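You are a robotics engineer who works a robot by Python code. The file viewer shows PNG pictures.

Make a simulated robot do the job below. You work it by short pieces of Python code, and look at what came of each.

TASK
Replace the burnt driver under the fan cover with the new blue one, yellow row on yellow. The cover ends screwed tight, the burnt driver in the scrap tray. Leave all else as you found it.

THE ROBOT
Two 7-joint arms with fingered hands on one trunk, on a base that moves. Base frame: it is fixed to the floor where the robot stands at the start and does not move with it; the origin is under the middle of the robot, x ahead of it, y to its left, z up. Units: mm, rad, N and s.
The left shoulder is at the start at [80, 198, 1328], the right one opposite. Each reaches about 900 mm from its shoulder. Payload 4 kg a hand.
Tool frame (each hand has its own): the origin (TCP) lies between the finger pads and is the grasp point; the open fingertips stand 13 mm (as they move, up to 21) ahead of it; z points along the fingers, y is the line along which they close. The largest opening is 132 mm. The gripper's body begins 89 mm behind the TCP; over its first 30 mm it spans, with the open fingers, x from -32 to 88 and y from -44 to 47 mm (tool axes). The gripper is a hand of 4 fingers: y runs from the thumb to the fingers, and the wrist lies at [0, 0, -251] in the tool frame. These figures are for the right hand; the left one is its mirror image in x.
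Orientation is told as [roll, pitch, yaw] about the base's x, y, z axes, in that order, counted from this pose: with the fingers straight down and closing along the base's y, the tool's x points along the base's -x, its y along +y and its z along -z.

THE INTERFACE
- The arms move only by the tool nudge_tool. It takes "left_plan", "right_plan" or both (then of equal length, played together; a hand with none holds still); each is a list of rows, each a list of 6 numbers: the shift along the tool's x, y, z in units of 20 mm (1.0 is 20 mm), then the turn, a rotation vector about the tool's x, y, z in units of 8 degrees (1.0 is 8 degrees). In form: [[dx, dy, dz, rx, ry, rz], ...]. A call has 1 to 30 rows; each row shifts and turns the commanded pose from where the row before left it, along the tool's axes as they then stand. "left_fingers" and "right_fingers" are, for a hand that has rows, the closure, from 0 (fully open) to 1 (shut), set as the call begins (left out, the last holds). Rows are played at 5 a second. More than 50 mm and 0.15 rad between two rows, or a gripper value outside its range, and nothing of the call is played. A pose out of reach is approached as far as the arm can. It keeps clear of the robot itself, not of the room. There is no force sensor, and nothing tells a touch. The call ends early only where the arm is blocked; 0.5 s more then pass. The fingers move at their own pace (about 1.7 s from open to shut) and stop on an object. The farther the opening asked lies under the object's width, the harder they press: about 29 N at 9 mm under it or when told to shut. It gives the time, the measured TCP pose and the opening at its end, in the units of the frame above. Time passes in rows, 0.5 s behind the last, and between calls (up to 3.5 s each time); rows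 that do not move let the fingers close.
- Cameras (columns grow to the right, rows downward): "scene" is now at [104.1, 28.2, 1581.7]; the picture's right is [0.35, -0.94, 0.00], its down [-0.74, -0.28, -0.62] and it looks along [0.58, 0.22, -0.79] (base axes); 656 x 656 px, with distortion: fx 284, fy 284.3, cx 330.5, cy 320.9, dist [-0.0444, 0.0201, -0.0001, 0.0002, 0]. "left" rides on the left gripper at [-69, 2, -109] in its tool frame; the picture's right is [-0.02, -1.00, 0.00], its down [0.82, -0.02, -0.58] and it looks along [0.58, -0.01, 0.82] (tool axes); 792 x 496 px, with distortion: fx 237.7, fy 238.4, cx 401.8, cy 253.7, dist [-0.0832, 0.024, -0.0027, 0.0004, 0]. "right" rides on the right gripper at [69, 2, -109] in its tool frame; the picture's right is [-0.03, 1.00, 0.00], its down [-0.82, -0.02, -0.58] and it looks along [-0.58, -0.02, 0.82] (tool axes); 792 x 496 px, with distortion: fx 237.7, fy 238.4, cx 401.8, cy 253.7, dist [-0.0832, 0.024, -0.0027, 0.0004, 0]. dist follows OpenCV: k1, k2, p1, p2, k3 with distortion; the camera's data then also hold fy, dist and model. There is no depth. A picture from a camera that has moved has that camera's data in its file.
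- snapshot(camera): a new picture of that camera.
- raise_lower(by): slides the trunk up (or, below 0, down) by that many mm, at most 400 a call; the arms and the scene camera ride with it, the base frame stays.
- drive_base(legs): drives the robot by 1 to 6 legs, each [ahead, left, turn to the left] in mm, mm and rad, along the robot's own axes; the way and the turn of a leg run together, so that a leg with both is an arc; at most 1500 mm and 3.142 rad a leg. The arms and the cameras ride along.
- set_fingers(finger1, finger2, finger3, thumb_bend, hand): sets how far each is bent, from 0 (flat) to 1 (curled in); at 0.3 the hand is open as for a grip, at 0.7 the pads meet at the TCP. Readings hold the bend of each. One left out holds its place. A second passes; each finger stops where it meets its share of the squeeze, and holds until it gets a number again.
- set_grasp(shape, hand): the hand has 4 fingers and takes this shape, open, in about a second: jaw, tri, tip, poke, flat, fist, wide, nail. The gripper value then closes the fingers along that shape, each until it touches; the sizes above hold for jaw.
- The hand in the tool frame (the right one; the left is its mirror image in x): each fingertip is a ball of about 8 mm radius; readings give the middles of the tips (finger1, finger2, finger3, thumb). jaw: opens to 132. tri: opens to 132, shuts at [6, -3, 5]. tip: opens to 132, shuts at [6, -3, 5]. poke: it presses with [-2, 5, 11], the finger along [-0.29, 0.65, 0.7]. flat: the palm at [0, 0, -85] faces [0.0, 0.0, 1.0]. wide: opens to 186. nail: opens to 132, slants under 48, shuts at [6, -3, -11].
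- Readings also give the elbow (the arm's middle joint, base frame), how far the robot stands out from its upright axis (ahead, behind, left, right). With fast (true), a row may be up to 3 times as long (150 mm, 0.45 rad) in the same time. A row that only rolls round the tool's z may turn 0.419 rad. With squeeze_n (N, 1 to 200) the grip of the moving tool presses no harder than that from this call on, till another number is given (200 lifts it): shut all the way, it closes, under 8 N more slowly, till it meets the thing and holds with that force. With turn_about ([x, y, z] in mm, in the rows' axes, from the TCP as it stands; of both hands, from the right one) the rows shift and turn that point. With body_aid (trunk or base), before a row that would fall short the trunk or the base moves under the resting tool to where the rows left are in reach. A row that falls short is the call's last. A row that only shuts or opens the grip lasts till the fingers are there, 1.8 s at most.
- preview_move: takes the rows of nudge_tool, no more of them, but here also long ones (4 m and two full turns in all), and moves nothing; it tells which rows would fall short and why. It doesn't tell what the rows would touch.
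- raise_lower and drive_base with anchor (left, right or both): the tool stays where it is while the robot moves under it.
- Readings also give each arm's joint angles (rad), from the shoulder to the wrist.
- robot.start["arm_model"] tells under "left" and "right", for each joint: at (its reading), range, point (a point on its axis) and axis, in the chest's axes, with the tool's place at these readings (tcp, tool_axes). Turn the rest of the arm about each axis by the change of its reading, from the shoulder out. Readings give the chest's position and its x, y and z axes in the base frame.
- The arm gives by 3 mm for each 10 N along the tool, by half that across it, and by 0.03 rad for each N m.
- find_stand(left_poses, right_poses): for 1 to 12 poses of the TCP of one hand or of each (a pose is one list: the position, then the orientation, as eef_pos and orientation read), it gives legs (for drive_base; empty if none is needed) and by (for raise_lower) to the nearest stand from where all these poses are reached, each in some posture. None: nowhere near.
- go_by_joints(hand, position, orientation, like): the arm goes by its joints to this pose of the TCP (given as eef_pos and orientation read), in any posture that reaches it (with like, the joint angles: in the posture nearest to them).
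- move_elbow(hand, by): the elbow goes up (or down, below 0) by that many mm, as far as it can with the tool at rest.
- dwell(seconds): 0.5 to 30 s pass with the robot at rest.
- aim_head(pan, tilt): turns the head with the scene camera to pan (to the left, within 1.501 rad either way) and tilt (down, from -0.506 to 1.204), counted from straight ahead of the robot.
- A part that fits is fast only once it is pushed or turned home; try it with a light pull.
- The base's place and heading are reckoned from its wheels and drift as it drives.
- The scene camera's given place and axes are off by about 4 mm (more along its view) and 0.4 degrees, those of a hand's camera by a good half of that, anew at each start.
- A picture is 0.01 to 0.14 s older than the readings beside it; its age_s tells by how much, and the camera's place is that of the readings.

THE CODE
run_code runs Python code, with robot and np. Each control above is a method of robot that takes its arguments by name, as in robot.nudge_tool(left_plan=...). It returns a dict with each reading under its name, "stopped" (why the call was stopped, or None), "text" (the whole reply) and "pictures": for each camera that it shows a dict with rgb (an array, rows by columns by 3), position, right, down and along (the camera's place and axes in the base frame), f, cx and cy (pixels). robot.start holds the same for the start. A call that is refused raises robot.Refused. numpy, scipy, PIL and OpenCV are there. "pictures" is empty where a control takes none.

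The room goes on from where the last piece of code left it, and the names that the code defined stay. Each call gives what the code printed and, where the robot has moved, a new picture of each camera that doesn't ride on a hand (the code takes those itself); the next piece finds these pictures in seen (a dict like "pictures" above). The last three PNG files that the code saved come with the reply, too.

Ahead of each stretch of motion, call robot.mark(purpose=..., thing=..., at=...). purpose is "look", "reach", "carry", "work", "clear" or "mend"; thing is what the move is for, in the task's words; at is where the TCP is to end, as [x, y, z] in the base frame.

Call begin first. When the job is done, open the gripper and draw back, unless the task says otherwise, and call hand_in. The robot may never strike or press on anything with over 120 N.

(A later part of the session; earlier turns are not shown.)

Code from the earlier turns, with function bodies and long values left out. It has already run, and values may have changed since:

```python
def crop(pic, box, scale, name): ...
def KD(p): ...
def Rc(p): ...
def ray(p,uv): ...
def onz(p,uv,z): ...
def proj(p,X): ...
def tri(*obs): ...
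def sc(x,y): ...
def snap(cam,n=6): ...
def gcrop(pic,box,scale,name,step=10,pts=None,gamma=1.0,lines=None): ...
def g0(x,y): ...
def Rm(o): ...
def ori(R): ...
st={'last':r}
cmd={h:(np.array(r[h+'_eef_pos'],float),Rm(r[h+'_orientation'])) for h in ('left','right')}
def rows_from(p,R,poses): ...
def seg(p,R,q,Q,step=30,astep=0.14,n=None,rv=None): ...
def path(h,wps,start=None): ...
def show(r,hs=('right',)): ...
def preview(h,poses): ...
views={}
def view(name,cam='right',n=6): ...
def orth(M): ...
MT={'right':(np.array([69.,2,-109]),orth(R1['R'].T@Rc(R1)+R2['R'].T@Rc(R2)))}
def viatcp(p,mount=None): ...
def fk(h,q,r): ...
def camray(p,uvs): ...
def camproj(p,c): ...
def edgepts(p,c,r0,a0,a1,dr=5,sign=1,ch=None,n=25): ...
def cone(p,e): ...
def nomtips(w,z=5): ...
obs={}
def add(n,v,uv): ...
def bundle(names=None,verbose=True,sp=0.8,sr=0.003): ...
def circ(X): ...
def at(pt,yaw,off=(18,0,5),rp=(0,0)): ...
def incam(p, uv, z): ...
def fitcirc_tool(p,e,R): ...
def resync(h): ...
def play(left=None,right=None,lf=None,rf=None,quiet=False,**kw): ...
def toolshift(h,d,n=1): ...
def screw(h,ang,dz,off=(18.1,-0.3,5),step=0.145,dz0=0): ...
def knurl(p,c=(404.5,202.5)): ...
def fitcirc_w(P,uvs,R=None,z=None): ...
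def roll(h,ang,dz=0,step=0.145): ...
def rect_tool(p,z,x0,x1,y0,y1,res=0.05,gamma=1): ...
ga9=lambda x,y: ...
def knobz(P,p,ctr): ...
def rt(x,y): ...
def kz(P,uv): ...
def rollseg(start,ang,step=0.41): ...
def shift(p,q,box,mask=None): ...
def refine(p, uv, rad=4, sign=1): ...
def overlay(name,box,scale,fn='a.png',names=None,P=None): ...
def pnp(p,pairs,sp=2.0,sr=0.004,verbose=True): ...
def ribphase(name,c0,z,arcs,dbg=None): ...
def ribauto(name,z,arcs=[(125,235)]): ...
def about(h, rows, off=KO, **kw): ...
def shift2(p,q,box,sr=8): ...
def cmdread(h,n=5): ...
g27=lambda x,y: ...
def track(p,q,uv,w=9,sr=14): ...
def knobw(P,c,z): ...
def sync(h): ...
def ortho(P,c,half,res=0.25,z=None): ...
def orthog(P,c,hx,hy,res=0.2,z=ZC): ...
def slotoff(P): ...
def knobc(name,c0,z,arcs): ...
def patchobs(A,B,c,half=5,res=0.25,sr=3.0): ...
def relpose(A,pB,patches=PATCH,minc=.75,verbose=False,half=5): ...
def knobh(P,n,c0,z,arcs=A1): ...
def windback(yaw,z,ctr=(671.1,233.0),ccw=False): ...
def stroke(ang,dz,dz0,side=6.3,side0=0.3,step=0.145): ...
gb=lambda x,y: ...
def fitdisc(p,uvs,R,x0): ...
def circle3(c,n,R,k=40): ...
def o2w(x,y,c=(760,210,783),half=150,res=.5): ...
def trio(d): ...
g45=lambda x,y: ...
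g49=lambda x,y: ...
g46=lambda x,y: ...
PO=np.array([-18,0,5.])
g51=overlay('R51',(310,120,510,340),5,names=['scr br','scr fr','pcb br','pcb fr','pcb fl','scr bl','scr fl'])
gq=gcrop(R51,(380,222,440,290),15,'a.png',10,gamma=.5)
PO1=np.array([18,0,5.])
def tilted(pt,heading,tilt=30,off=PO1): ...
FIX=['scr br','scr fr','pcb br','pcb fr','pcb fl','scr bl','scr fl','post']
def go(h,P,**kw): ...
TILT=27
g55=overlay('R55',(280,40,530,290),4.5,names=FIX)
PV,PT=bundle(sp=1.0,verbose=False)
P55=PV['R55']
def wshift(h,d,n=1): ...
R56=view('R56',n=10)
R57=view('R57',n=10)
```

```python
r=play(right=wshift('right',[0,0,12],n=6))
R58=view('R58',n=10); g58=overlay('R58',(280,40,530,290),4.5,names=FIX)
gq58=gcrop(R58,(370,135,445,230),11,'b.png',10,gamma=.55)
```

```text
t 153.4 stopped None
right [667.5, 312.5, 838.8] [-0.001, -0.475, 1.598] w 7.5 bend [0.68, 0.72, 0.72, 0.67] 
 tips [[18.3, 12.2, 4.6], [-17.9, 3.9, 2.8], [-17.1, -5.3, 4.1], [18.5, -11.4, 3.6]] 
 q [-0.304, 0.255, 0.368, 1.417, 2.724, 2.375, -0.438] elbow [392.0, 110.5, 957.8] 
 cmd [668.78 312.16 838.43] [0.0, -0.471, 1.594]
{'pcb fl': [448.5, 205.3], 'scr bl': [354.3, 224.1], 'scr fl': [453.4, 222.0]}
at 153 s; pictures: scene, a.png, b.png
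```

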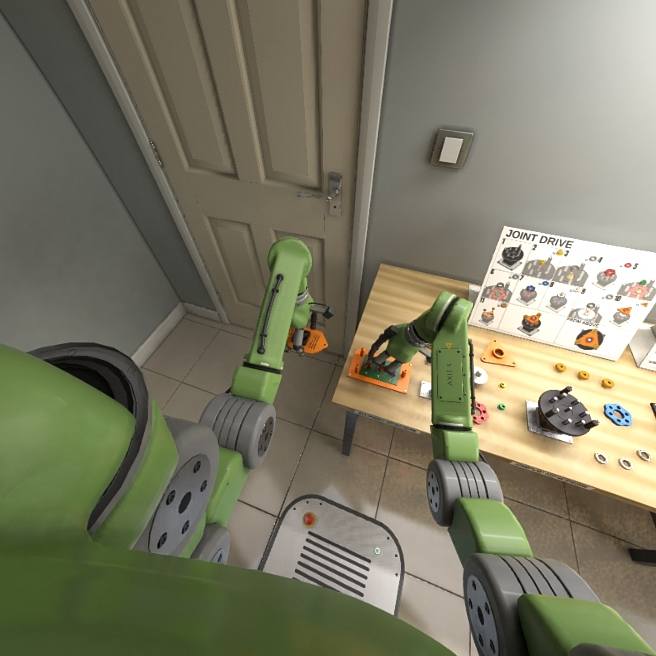

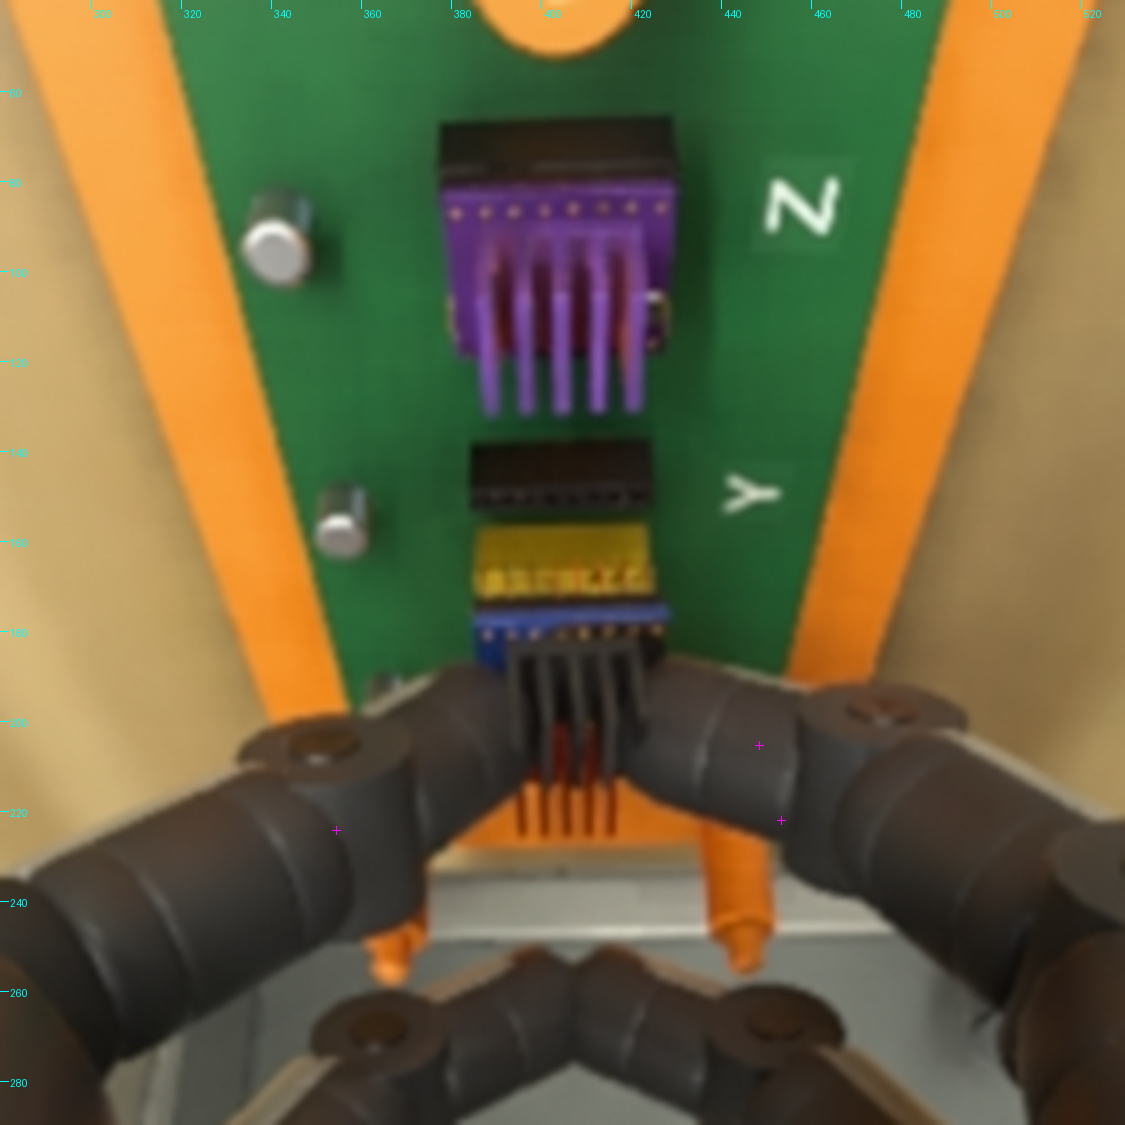

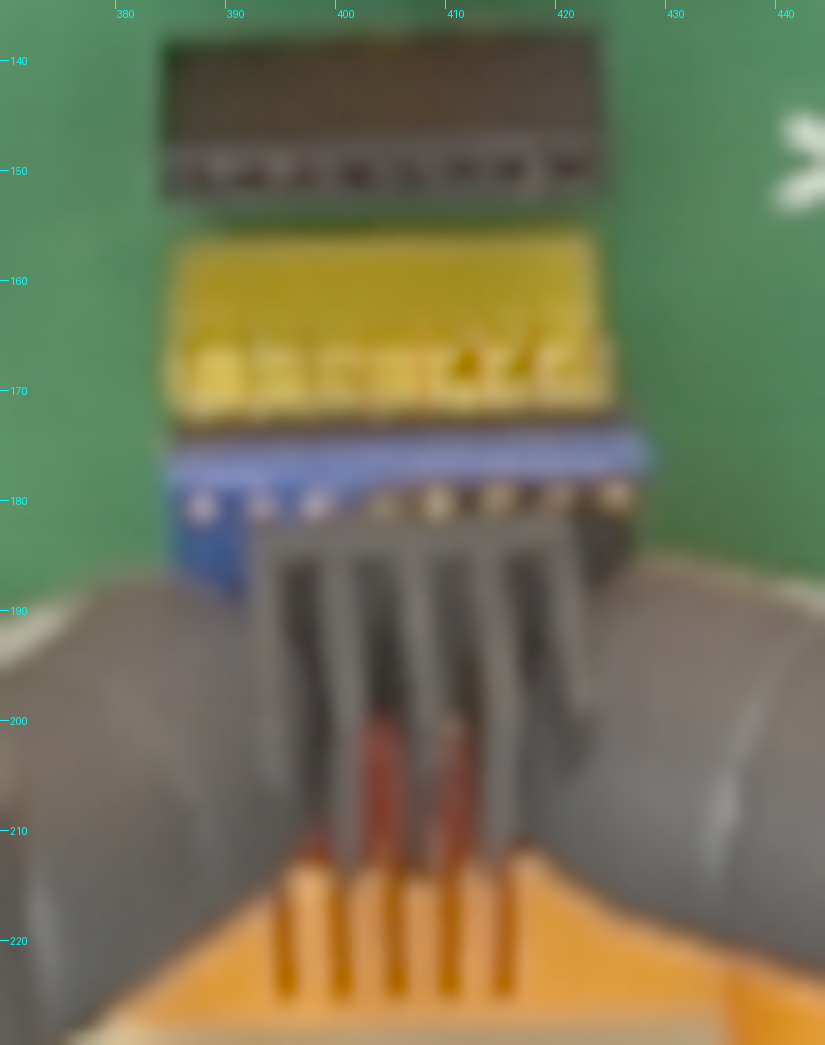

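```python
sync('right')
NC=np.array([642.4,151.35]); NH=27.0
for hd,tl in [(0,27),(0,10),(-30,15),(-60,20),(10,10)]:
    q,Q=tilted([828,176,804],hd,tl)
    q1,Q1=tilted([700,280,852],0,20)
    P=path('right',[(q1,Q1,dict(n=1)),(q+[0,0,45],Q,dict(n=1)),(q,Q,dict(n=1)),(q+[0,0,45],Q,dict(n=1))])
    q2,Q2=tilted([NC[0],NC[1],806.7],NH,TILT)
    P+=path('right',[(q2+[0,0,35],Q2,dict(n=1)),(q2,Q2,dict(n=1))],start=P[-1])
    print(hd,tl,preview('right',P).split('\n')[0])
```

```text
0 27 right hand would fall short: row 3 (row 3: joint 5 at its end (1 is at the shoulder); short by 46.0 mm and 0.0 rad; another posture of the arm reaches the last pose; with body_aid the robot looks for a place from which the rows are in reach)
0 10 every row is in reach
-30 15 every row is in reach
-60 20 every row is in reach
10 10 every row is in reach
at 153 s; pictures: scene
```

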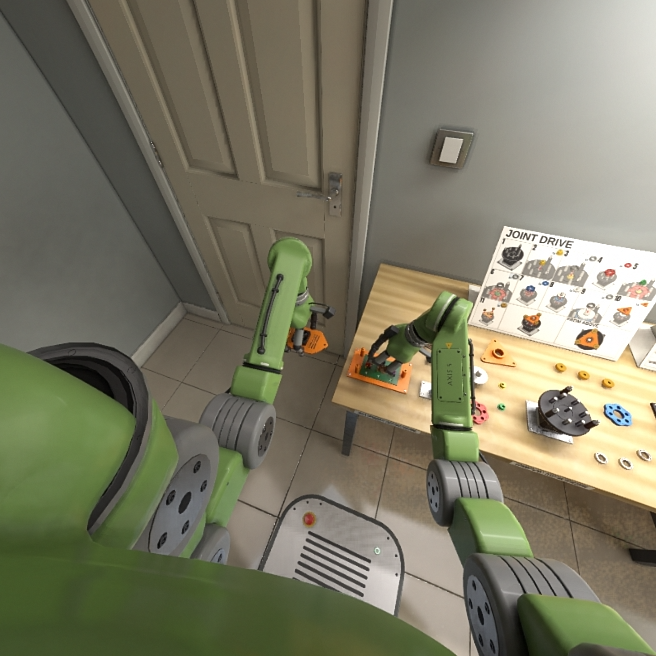

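```python
qT,QT=tilted([825,172,802.5],-60,22)
q1,Q1=tilted([690,285,850],-8,24)
P=path('right',[(q1,Q1,dict(n=3)),(qT+[-12,8,42],QT,dict(n=8)),(qT+[0,0,22],QT,dict(n=2))])
robot.mark(purpose="carry",thing="burnt driver",at=[float(x) for x in qT])
r=go('right',P)
R59=view('R59',n=6); P59=viatcp(R59)
tray=[[792,223.9,807],[797.7,128.2,807],[870.6,131.7,807],[866,227,807],[792,223.9,807]]
gcrop(R59,(0,0,792,496),1.5,'a.png',50,lines=[proj(P59,tray)],pts=proj(P59,[[825,172,783]]))
```

```text
t 156.4 stopped None
right [837.9, 180.4, 835.5] [0.005, -0.385, 0.525] w 7.0 bend [0.68, 0.72, 0.72, 0.67] 
 tips [[18.3, 12.2, 4.6], [-17.9, 3.9, 2.8], [-17.1, -5.3, 4.1], [17.6, -11.1, 4.0]] 
 q [-0.136, 0.565, 0.18, 1.192, 2.669, 1.923, 0.585] elbow [459.8, 93.5, 995.7] 
 cmd [837.83 179.41 835.88] [0.0, -0.384, 0.524]
at 156 s; pictures: scene, a.png
```

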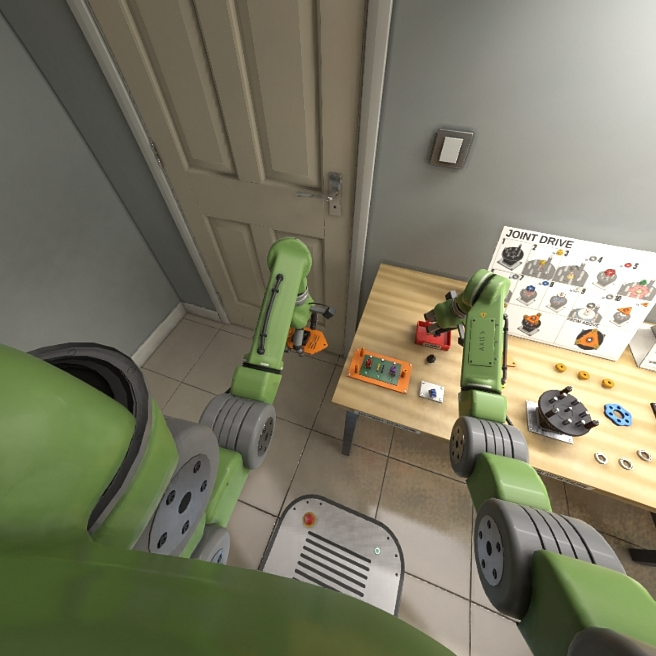

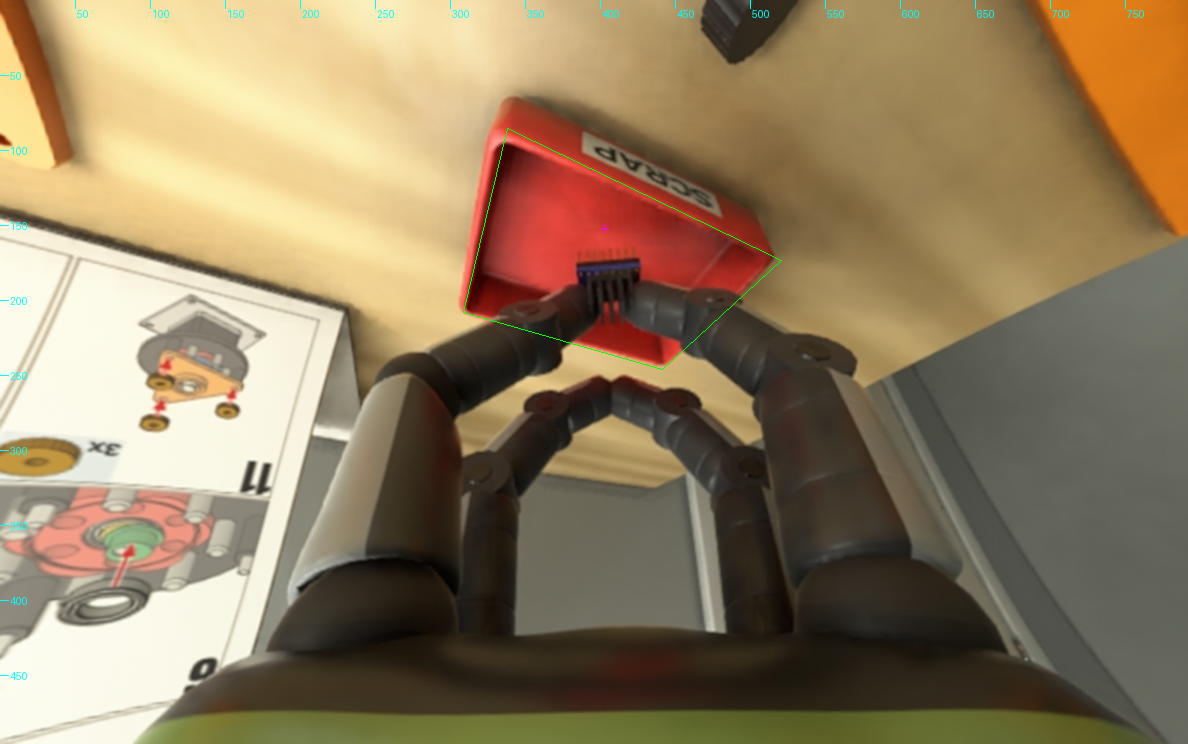

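```python
print(cmd['right'][0],ori(cmd['right'][1]))
print(qT,ori(QT) if np.ndim(QT)==2 else QT)
print(st['last']['text'])
```

```text
[837.83 179.41 835.88] [ 0.   -0.38  0.52]
[837.83 179.41 813.88] [ 0.   -0.38  0.52]
clock: 156.4
left_eef_pos: [628.9, 511.2, 890.1]
left_orientation: [-0.001, -0.003, -1.528]
left_grip_width: 66.7
left_shape: jaw
left_bend: [0.5, 0.5, 0.5, 0.49]
left_fingertips: [[-17.4, 39.1, 4.9], [18.6, 41.3, 4.5], [18.3, -42.0, 5.2], [-18.7, -41.7, 5.7]]
left_joint angles: [0.14, -0.38, 1.532, 0.862, 1.15, -2.697, 1.054]
left_elbow: [334.6, 470.5, 1044.8]
right_eef_pos: [837.9, 180.4, 835.5]
right_orientation: [0.005, -0.385, 0.525]
right_grip_width: 7.0
right_shape: jaw
right_bend: [0.68, 0.72, 0.72, 0.67]
right_fingertips: [[18.3, 12.2, 4.6], [-17.9, 3.9, 2.8], [-17.1, -5.3, 4.1], [17.6, -11.1, 4.0]]
right_joint angles: [-0.136, 0.565, 0.18, 1.192, 2.669, 1.923, 0.585]
right_elbow: [459.8, 93.5, 995.7]
right joints allow a turn about the tool's z of: [2.269, -3.491]
trunk travel left (down, up): [-644.0, 196.0]
robot x, y, heading: [155.9, 263.8, -0.004]
stands out: [724.0, 275.0, 312.0, 275.0]
chest position: [155.3, 259.7, 1235.5]
chest axes: [[1.0, -0.0043, -0.0028], [0.0043, 1.0, -0.0003], [0.0028, 0.0003, 1.0]]
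head pan, tilt: [0.36, 0.901]
at 156 s; pictures: none, as the robot has not moved
```

```python
robot.mark(purpose="carry",thing="burnt driver",at=[float(x) for x in qT])
r=go('right',path('right',[(qT,QT,dict(n=3))]))
p=view('R60'); gcrop(p,(250,60,560,330),3,'a.png',step=20)
s=view('S60','scene'); 
print(proj(s,np.array([825,172,790.])))
```

```text
t 157.4 stopped None
right [837.4, 180.6, 813.2] [0.005, -0.387, 0.524] w 7.0 bend [0.68, 0.72, 0.72, 0.67] 
 tips [[18.3, 12.2, 4.6], [-17.9, 3.9, 2.8], [-17.1, -5.3, 4.1], [17.6, -11.1, 4.0]] 
 q [-0.136, 0.565, 0.147, 1.168, 2.709, 1.84, 0.616] elbow [454.7, 91.9, 991.3] 
 cmd [837.83 179.41 813.88] [0.0, -0.384, 0.524]
[[431.74 335.82]]
at 157 s; pictures: scene, a.png
```

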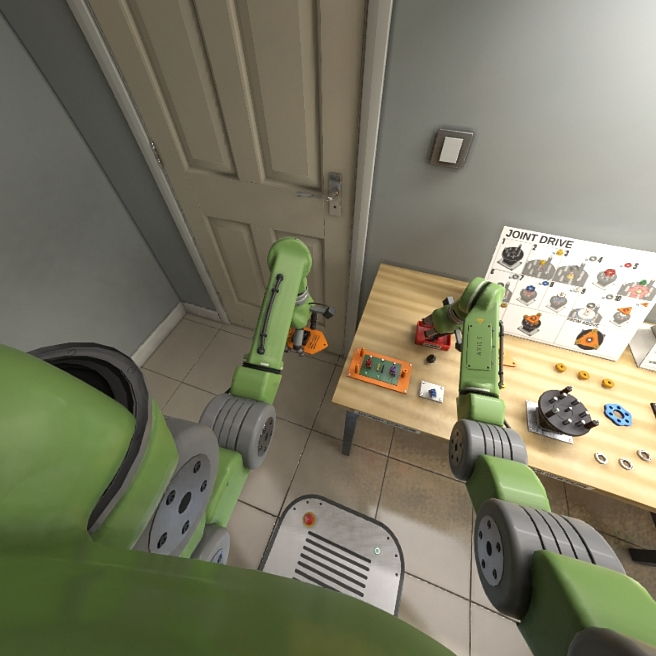

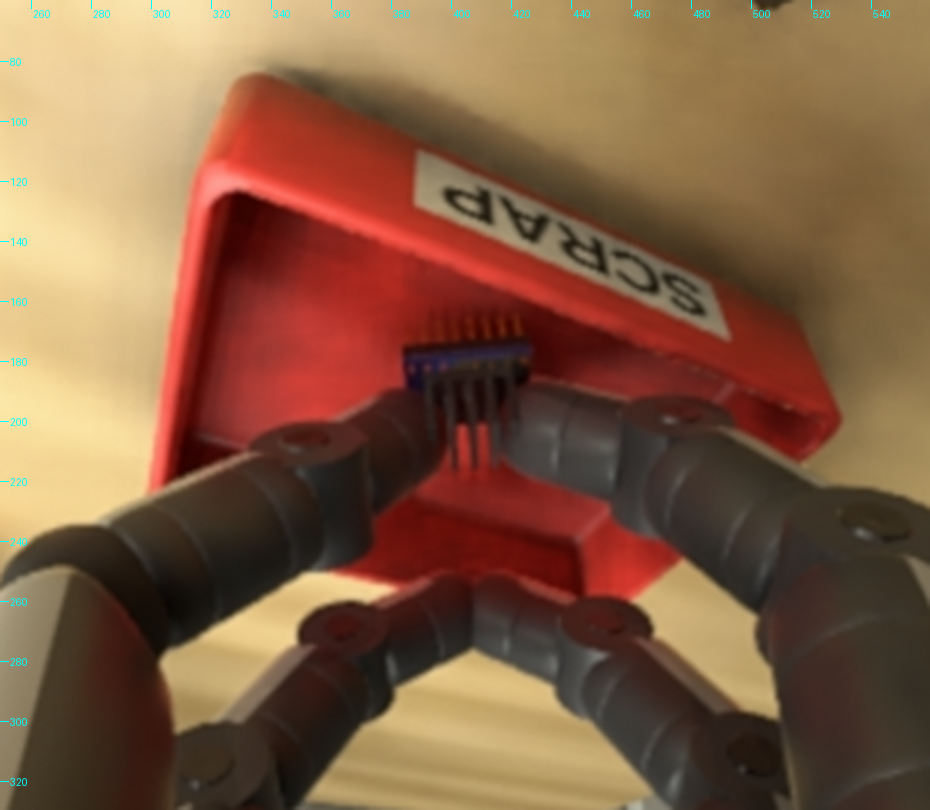

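```python
robot.mark(purpose="clear",thing="burnt driver",at=[float(qT[0]),float(qT[1]),float(qT[2]+45)])
P=[cmd['right']]*4+path('right',[(qT+np.array([0,0,12]),QT,dict(n=1)),(qT+np.array([-4,0,45]),QT,dict(n=2))])
r=go('right',P,rf=0.78)
p=view('R61'); gcrop(p,(250,60,560,330),3,'a.png',step=20)
```

```text
t 160.1 stopped None
right [834.5, 178.7, 856.6] [0.004, -0.387, 0.524] w 28.4 bend [0.61, 0.61, 0.61, 0.62] 
 tips [[18.2, 23.7, 4.1], [-18.4, 22.1, 5.0], [-18.0, -21.7, 4.4], [18.8, -22.3, 5.0]] 
 q [-0.134, 0.555, 0.223, 1.218, 2.627, 2.004, 0.548] elbow [461.4, 91.8, 998.9] 
 cmd [833.83 179.41 858.88] [0.0, -0.384, 0.524]
at 160 s; pictures: scene, a.png
```

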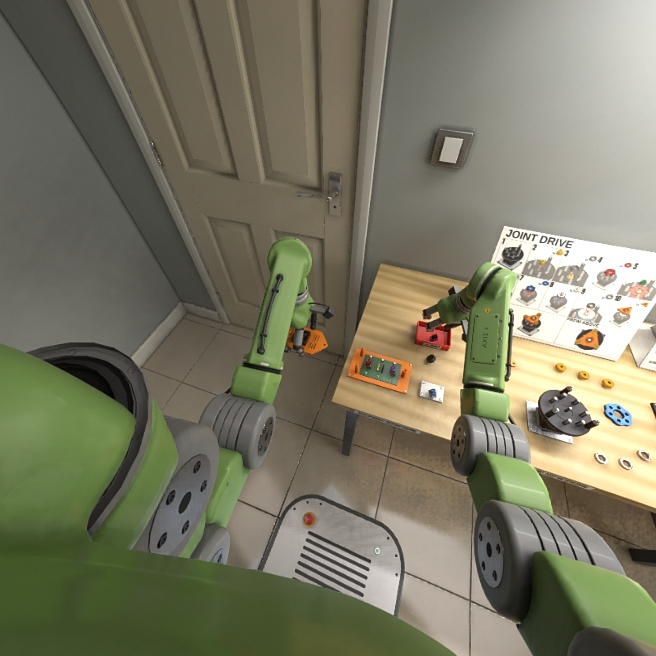

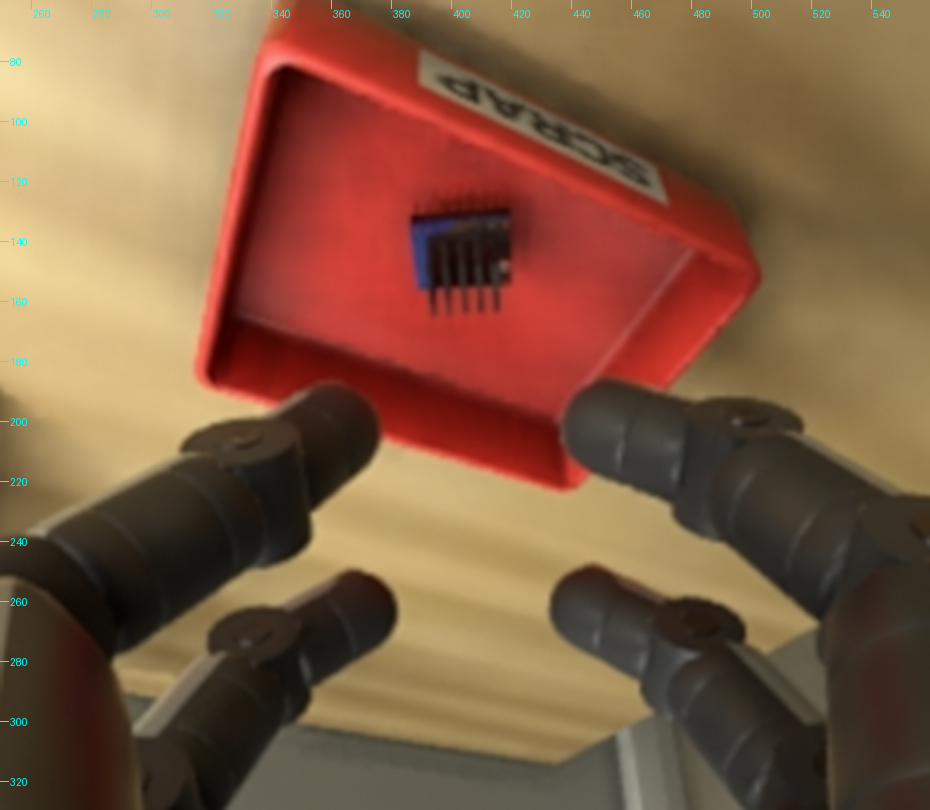

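```python
qN,QN=tilted([642.4,151.35,806.7],27.0,27)
print(qN,ori(QN))
P=path('right',[(qN+np.array([0,0,26]),QN)])
print(len(P)); print(preview('right',P))
for p_,R_ in P: print(np.round(p_+R_@np.array(PO1),1), np.round(p_+R_@np.array(PO),1))
robot.mark(purpose="reach",thing="new blue driver",at=[float(x) for x in qN])
```

```text
[636.15 163.62 819.33] [ 0.   -0.47  2.04]
11
every row is in reach
right fingertips at the last pose, as now bent (base frame): [[622.0, 141.0, 832.0], [609.0, 170.0, 848.0], [648.0, 189.0, 848.0], [663.0, 160.0, 832.0]]
[804.2 169.  846.2] [830.5 189.4 859.9]
[787.6 166.1 844.8] [810.8 189.8 858.8]
[771.2 163.5 843.5] [790.9 190.  857.7]
[754.9 161.  842.1] [770.8 189.9 856.6]
[738.8 158.8 840.8] [750.5 189.5 855.6]
[722.7 156.9 839.4] [730.1 188.8 854.5]
[706.7 155.3 838.1] [709.6 187.7 853.4]
[690.7 153.9 836.7] [689.1 186.3 852.3]
[674.7 152.8 835.4] [668.6 184.5 851.2]
[658.6 151.9 834. ] [648.1 182.4 850.2]
[642.4 151.4 832.7] [627.8 179.9 849. ]
at 160 s; pictures: scene
```

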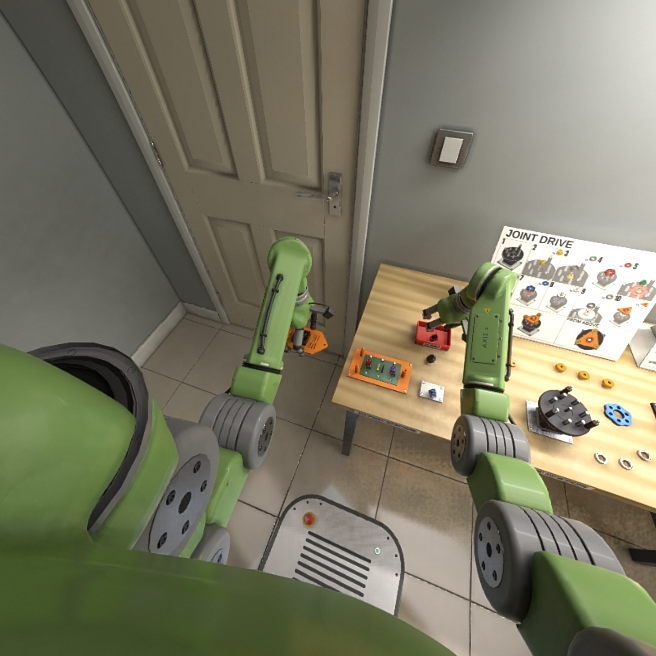

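```python
r=go('right',P,rf=0.76)
p=view('R62'); gcrop(p,(330,80,480,230),6,'a.png',step=10)
print([k for k in PT])
```

```text
t 162.9 stopped None
right [635.5, 163.2, 846.0] [0.002, -0.475, 2.042] w 30.7 bend [0.61, 0.6, 0.6, 0.61] 
 tips [[18.2, 23.7, 4.1], [-18.1, 23.6, 4.8], [-18.3, -24.0, 5.3], [19.6, -23.3, 4.9]] 
 q [0.0, -0.051, 1.068, 0.871, 2.307, 2.882, -1.597] elbow [385.0, 63.0, 1008.4] 
 cmd [636.15 163.62 845.33] [0.0, -0.471, 2.042]
['knob', 'fan', 'scr fr', 'scr br', 's1f', 's1b', 's3f', 's3b', 'pad fl', 'pad bl', 'pad br', 'pad fr', 'pad s fl', 'pad s bl', 'pinF', 'pcb br', 'pcb fr', 'pcb fl', 'pinB', 'hole', 'base br', 'base fr', 's6b', 's6f', 'scr bl', 'scr fl', 'table', 'n pin bk', 'n pcb bk', 'n pcb fk', 'n pcb by', 'n hs bk', 'n hs fk', 'n hs by', 'n hs fy', 'n pcb fy', 'pad s br', 'pad s fr', 'post', 'pcb bl', 'Zhs by', 'Zhs fy', 'Yhs by', 'Yhs fy', 'Ydot b', 'Ydot f', 'Zdot b', 'Zdot f', 'sZ bk', 'sZ fk', 'sY bk', 'capZ', 'Z', 'Y']
at 163 s; pictures: scene, a.png
```

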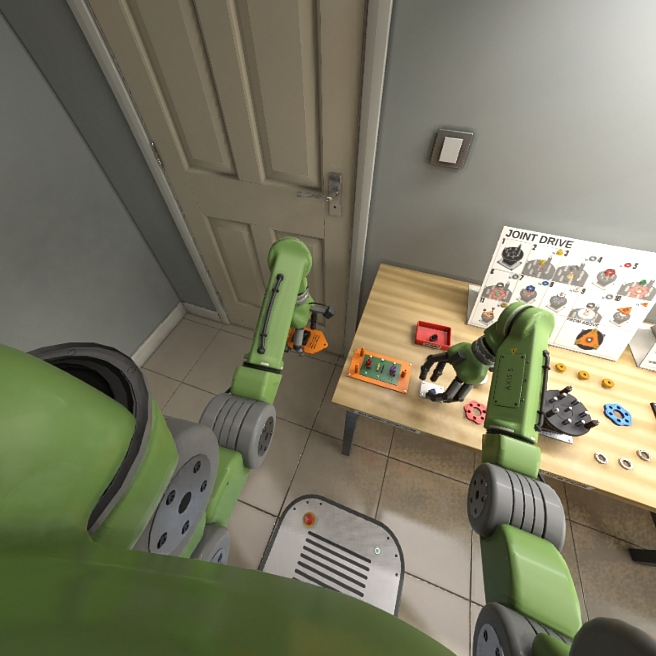

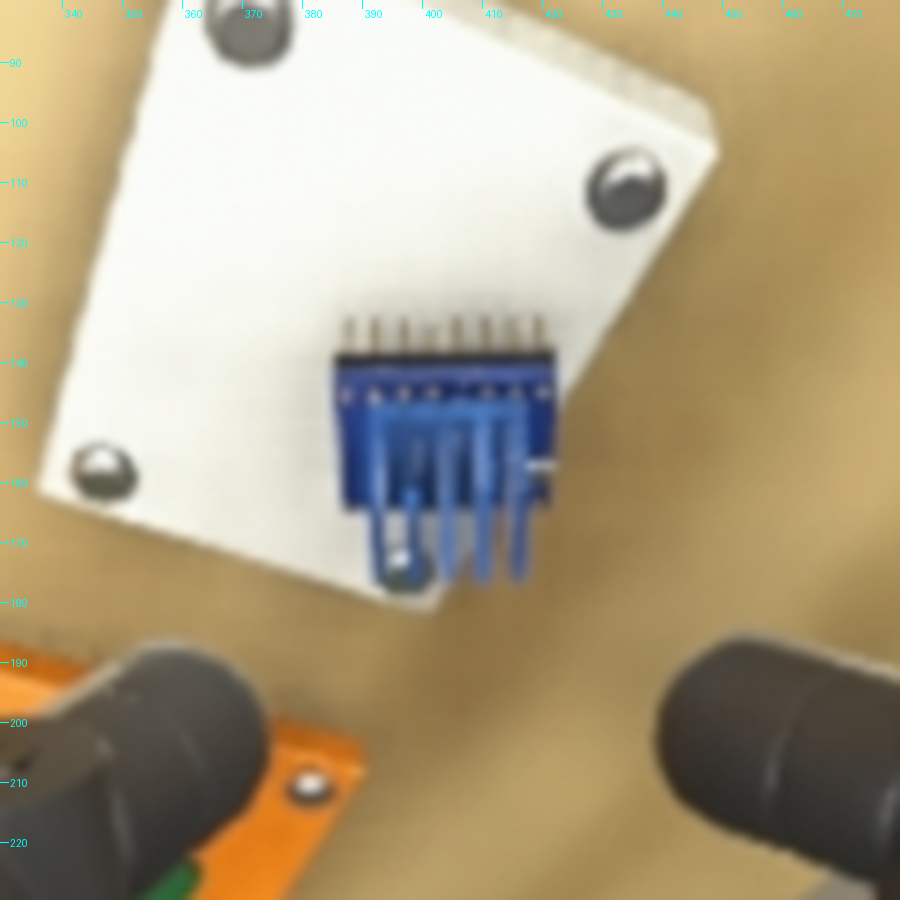

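```python
names=[k for k in PT if k.startswith('n ') or k.startswith('pad')]
for k in names: print(k,np.round(PT[k],2))
f=overlay('R62',(370,120,440,190),13,'a.png',names=names)
gcrop(views['R56'],(370,150,440,220),13,'b.png',step=10)
print([k for k in views if k.startswith('R5')])
for k in ['R54','R55','R56','R57']:
    if k in views: print(k,views[k]['tcp'],ori(views[k]['R']))
```

```text
pad fl [629.35 180.75 787.67]
pad bl [675.08 182.04 787.97]
pad br [676.73 122.6  787.55]
pad fr [631.35 121.66 788.64]
pad s fl [635.49 175.22 789.36]
pad s bl [669.35 176.12 788.73]
n pin bk [653.79 149.66 789.47]
n pcb bk [654.76 149.47 798.03]
n pcb fk [636.68 140.26 798.95]
n pcb by [647.98 162.57 798.5 ]
n hs bk [651.08 149.56 810.28]
n hs fk [638.8 143.5 811.1]
n hs by [646.5  159.48 810.56]
n hs fy [633.91 153.29 810.93]
n pcb fy [630.09 153.45 798.42]
pad s br [670.71 128.47 789.49]
pad s fr [636.96 127.61 789.76]
{'pad fl': [401.4, 182.2], 'pad s fl': [396.8, 175.8], 'n pin bk': [386.2, 134.7], 'n pcb bk': [384.4, 143.8], 'n pcb fk': [422.3, 143.9], 'n pcb by': [386.6, 165.8], 'n hs bk': [390.4, 162.0], 'n hs fk': [417.0, 162.7], 'n hs by': [390.8, 178.0], 'n hs fy': [416.1, 178.1], 'n pcb fy': [420.7, 164.8]}
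['R5', 'R50', 'R51', 'R52', 'R53', 'R54', 'R55', 'R56', 'R57', 'R58', 'R59']
R54 [668.2 301.7 836.6] [ 0.   -0.43  1.59]
R55 [669.  311.8 821. ] [ 0.   -0.47  1.59]
R56 [668.3 314.3 821.2] [ 0.   -0.47  1.59]
R57 [669.  311.8 824.9] [ 0.   -0.48  1.59]
at 163 s; pictures: a.png, b.png
```

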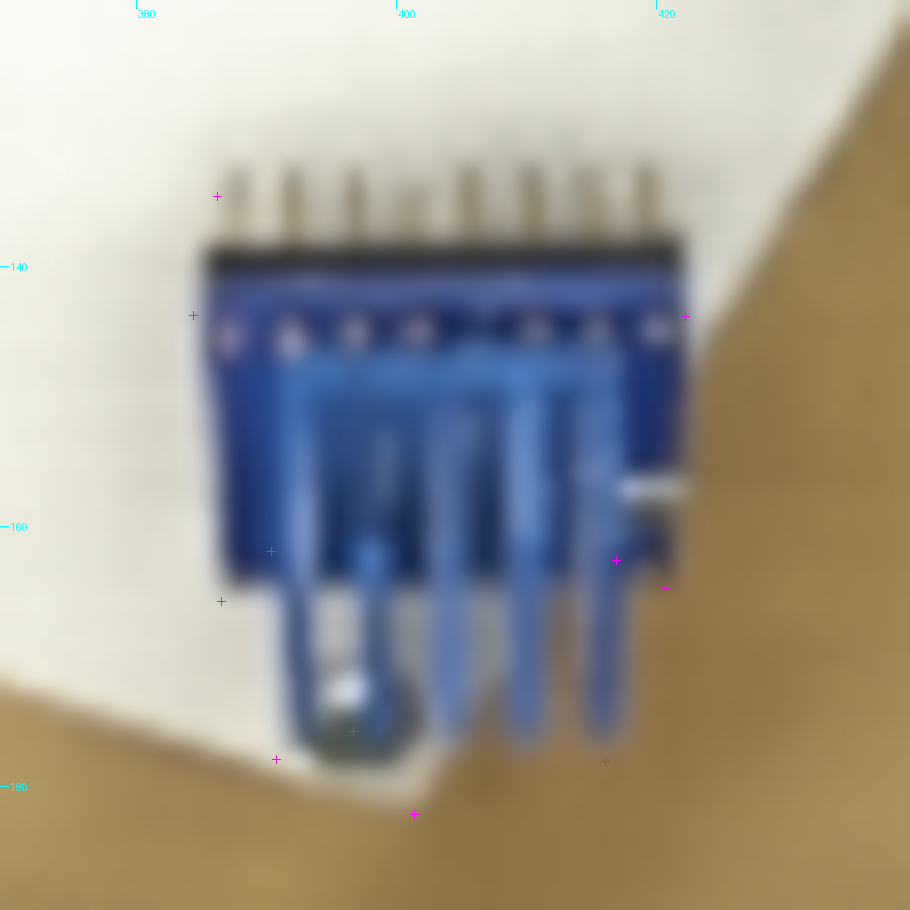

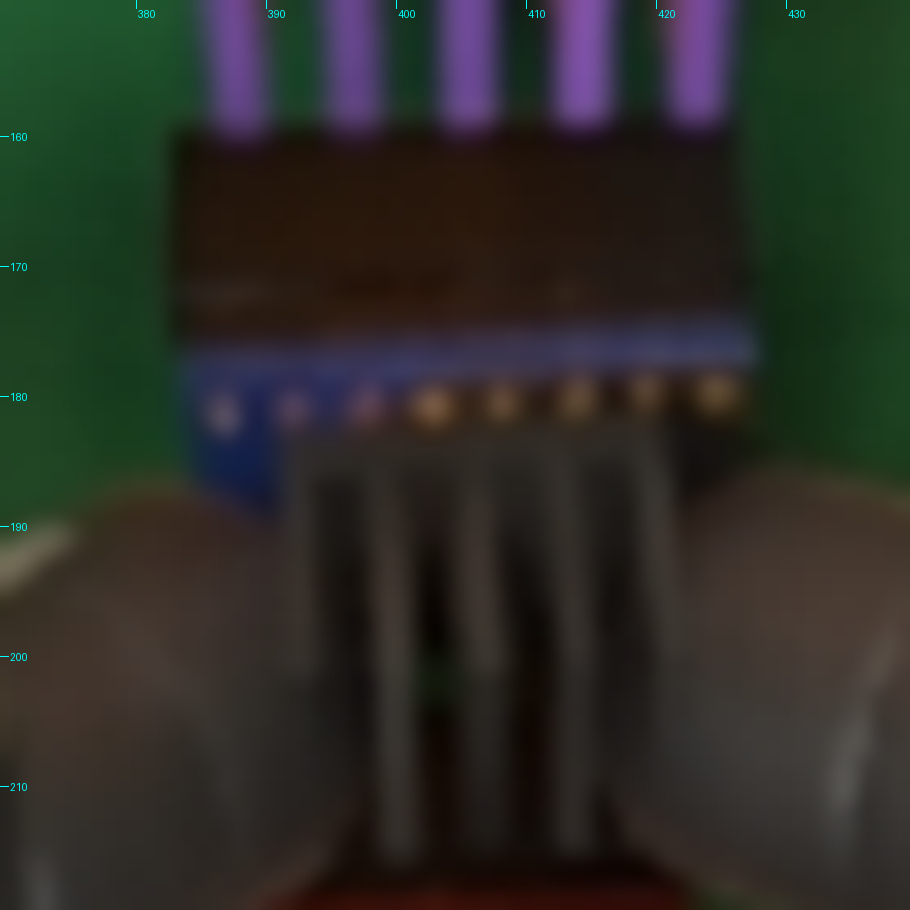

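```python
p=views['R62']
f=gcrop(p,(330,60,480,190),6,'a.png',step=10)
pairs=[('n pcb bk',(385.1,143.0)),('n pcb fk',(422.4,142.6)),('n pcb by',(387.0,164.4)),('n pcb fy',(421.3,164.2)),('n hs by',(392.0,176.8)),('n hs fy',(417.0,176.8)),('pad fl',(402.0,181.2)),('pad s fl',(397.2,174.7)),('pad s bl',(346.9,158.4)),('pad s fr',(433.8,111.4))]
P62=pnp(p,pairs)
print('cmd',cmd['right'][0],'cmdread',cmdread('right'),'read',p['tcp'])
# solder dots & pins
for uv in [(386.9,145.6),(420.0,144.9)]: print('dot',onz(P62,uv,798.9))
for uv in [(387.9,132.3),(419.2,132.0)]: print('pin',onz(P62,uv,788.3))
for uv in [(392.8,176.6),(416.0,176.5)]: print('fin top far',onz(P62,uv,810.6))
```

```text
pnp tcp [635.68 163.91 846.28] [0.0046, -0.4754, 2.0395] corr [0.18 0.71 0.28] res [0.45 0.56 0.37 0.53 0.55 0.24 0.12 0.16 0.3  0.3 ]
cmd [636.15 163.62 845.33] cmdread [636.39 163.4  844.56] read [635.5 163.2 846. ]
dot [653.33 150.17 798.9 ]
dot [637.38 142.23 798.9 ]
pin [653.2  149.48 788.3 ]
pin [637.41 141.87 788.3 ]
fin top far [645.94 158.93 810.6 ]
fin top far [634.31 153.46 810.6 ]
at 163 s; pictures: scene, a.png
```

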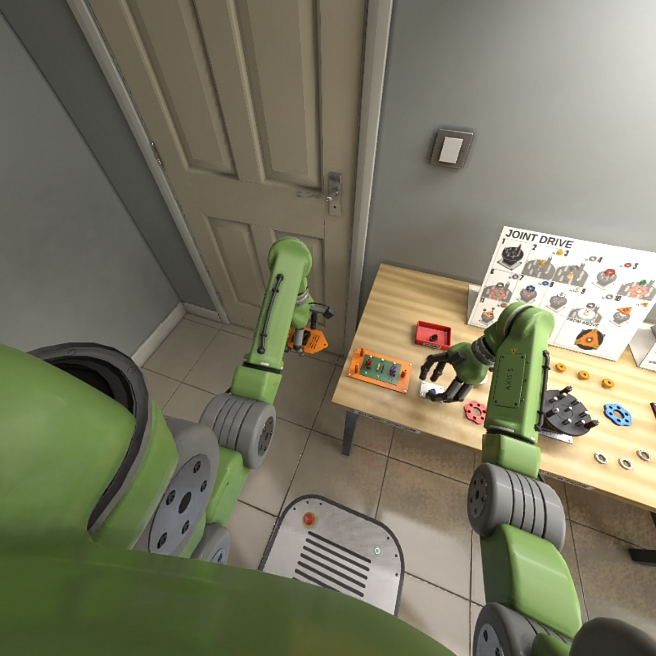

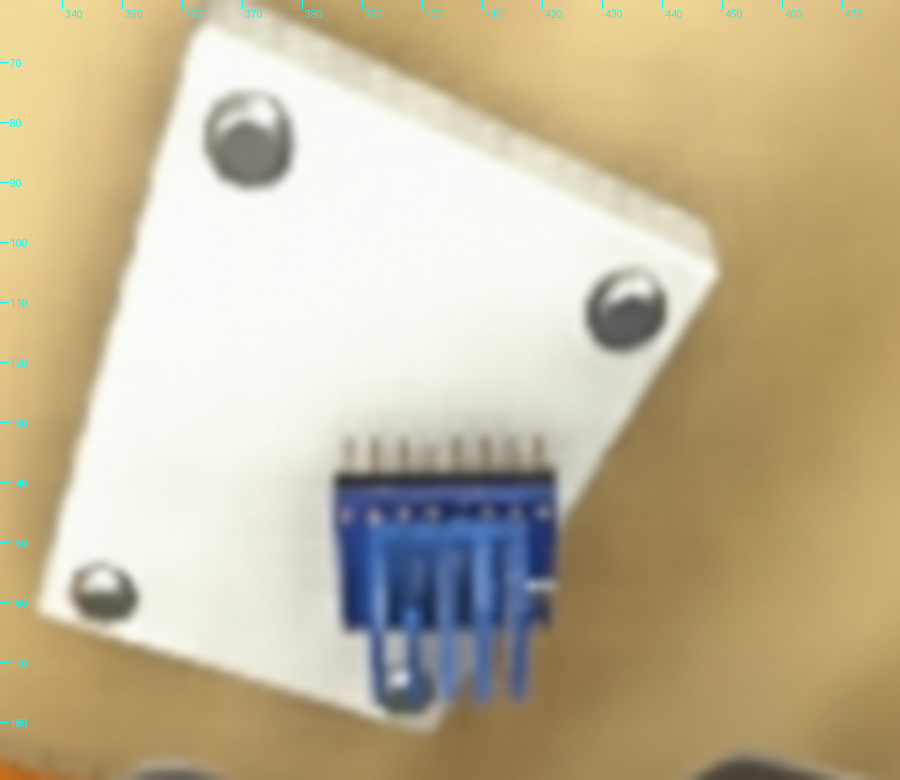

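```python
qN,QN=tilted([642.5,151.55,807.0],26.6,27)
qNc=qN+np.array([0.3,-0.1,-0.5])
robot.mark(purpose="reach",thing="new blue driver",at=[float(x) for x in qNc])
r=go('right',path('right',[(qNc+np.array([0,0,6]),QN,dict(n=2)),(qNc,QN,dict(n=1))]),rf=0.8)
p=view('R63'); gcrop(p,(345,135,465,255),8,'a.png',step=10)
gcrop(views['R55'],(345,135,465,255),8,'b.png',step=10)
```

```text
t 164.0 stopped None
right [636.1, 163.2, 818.9] [-0.006, -0.474, 2.038] w 25.0 bend [0.62, 0.62, 0.62, 0.62] 
 tips [[18.2, 20.4, 6.3], [-18.2, 19.8, 5.0], [-17.9, -21.2, 5.0], [18.8, -21.0, 4.7]] 
 q [0.003, -0.026, 0.935, 0.942, 2.431, 2.74, -1.482] elbow [378.3, 62.6, 993.5] 
 cmd [636.64 163.76 819.13] [0.0, -0.471, 2.035]
at 164 s; pictures: scene, a.png, b.png
```

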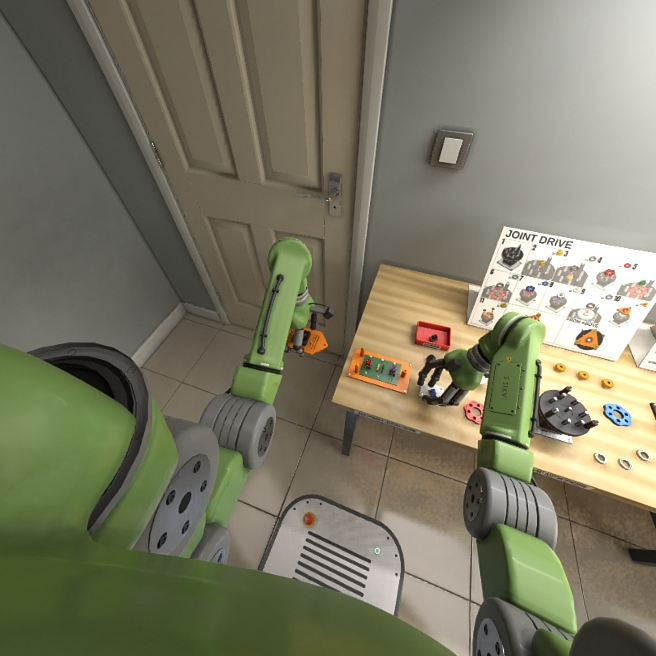

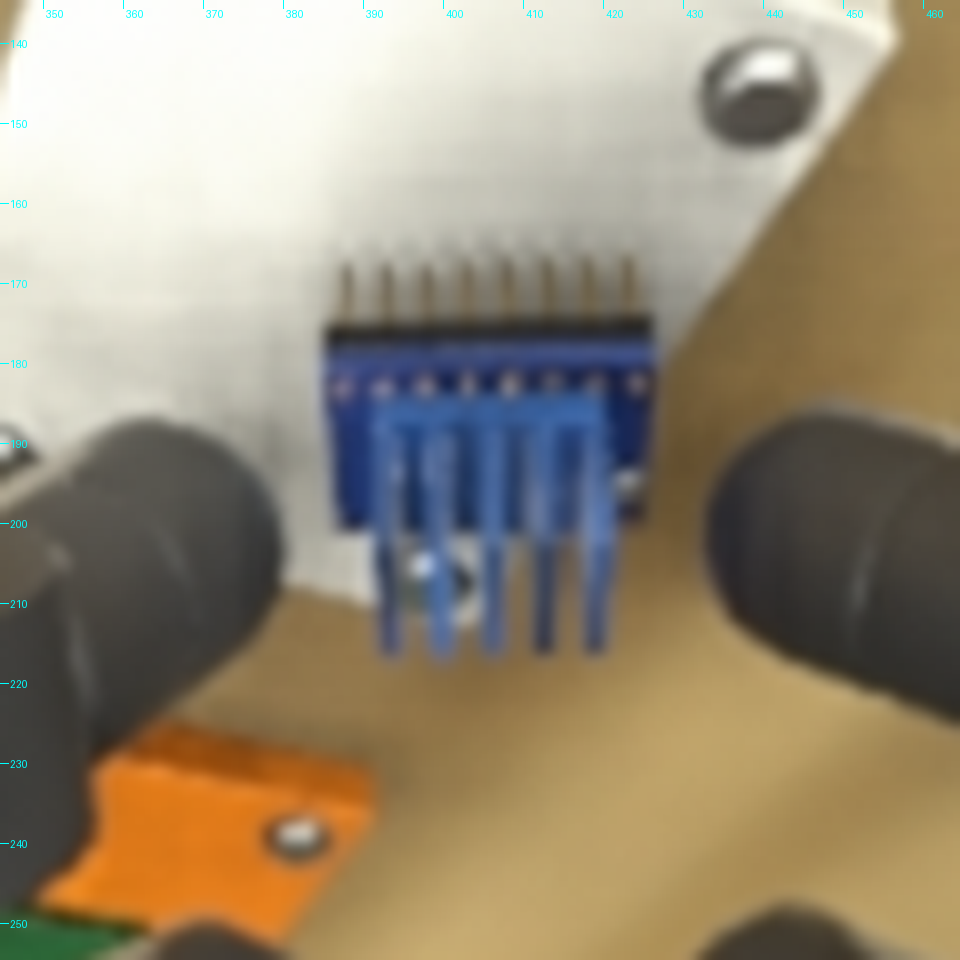

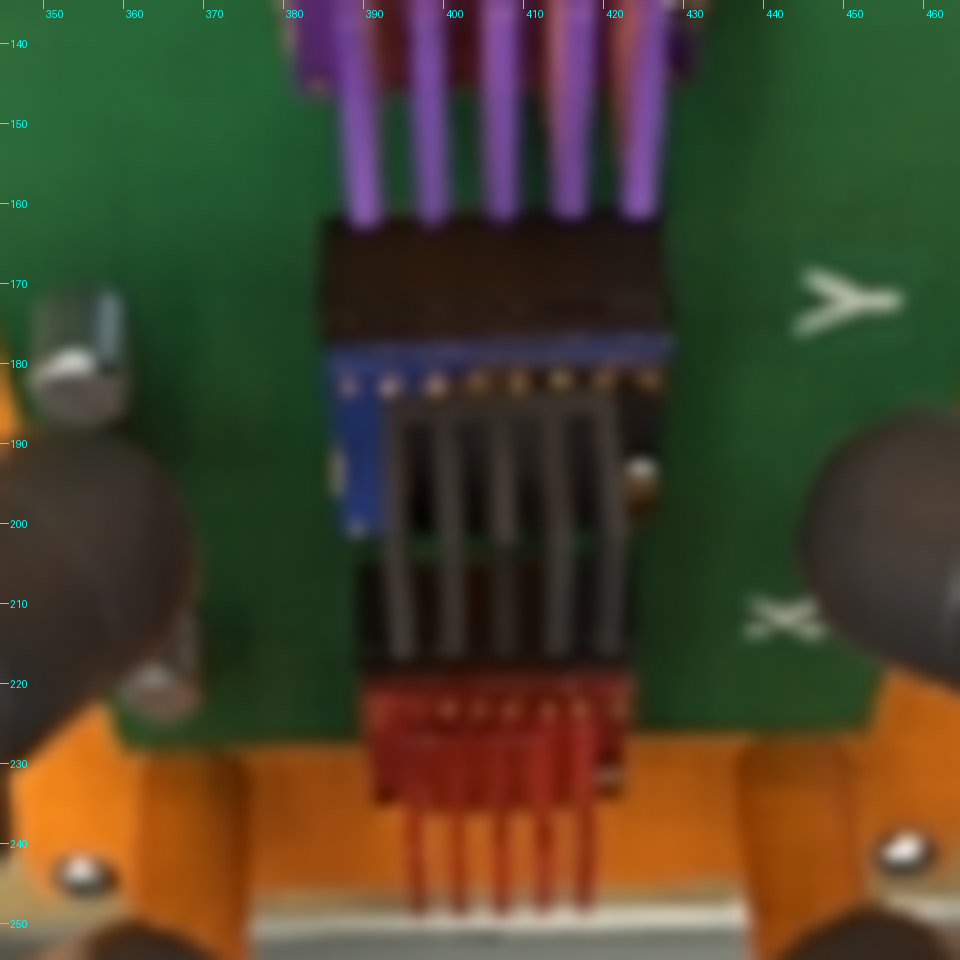

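```python
r=go('right',[cmd['right']]*3,rf=1.0)
p=view('R64'); gcrop(p,(345,135,465,255),8,'a.png',step=10)
```

```text
t 165.5 stopped None
right [636.0, 163.2, 818.8] [-0.004, -0.476, 2.038] w 6.1 bend [0.68, 0.72, 0.71, 0.67] 
 tips [[17.6, 11.6, 4.5], [-17.5, 4.6, 4.0], [-17.9, -5.2, 3.7], [18.7, -12.2, 5.6]] 
 q [0.002, -0.028, 0.937, 0.942, 2.431, 2.74, -1.482] elbow [379.7, 60.8, 994.0] 
 cmd [636.64 163.76 819.13] [0.0, -0.471, 2.035]
at 166 s; pictures: scene, a.png
```

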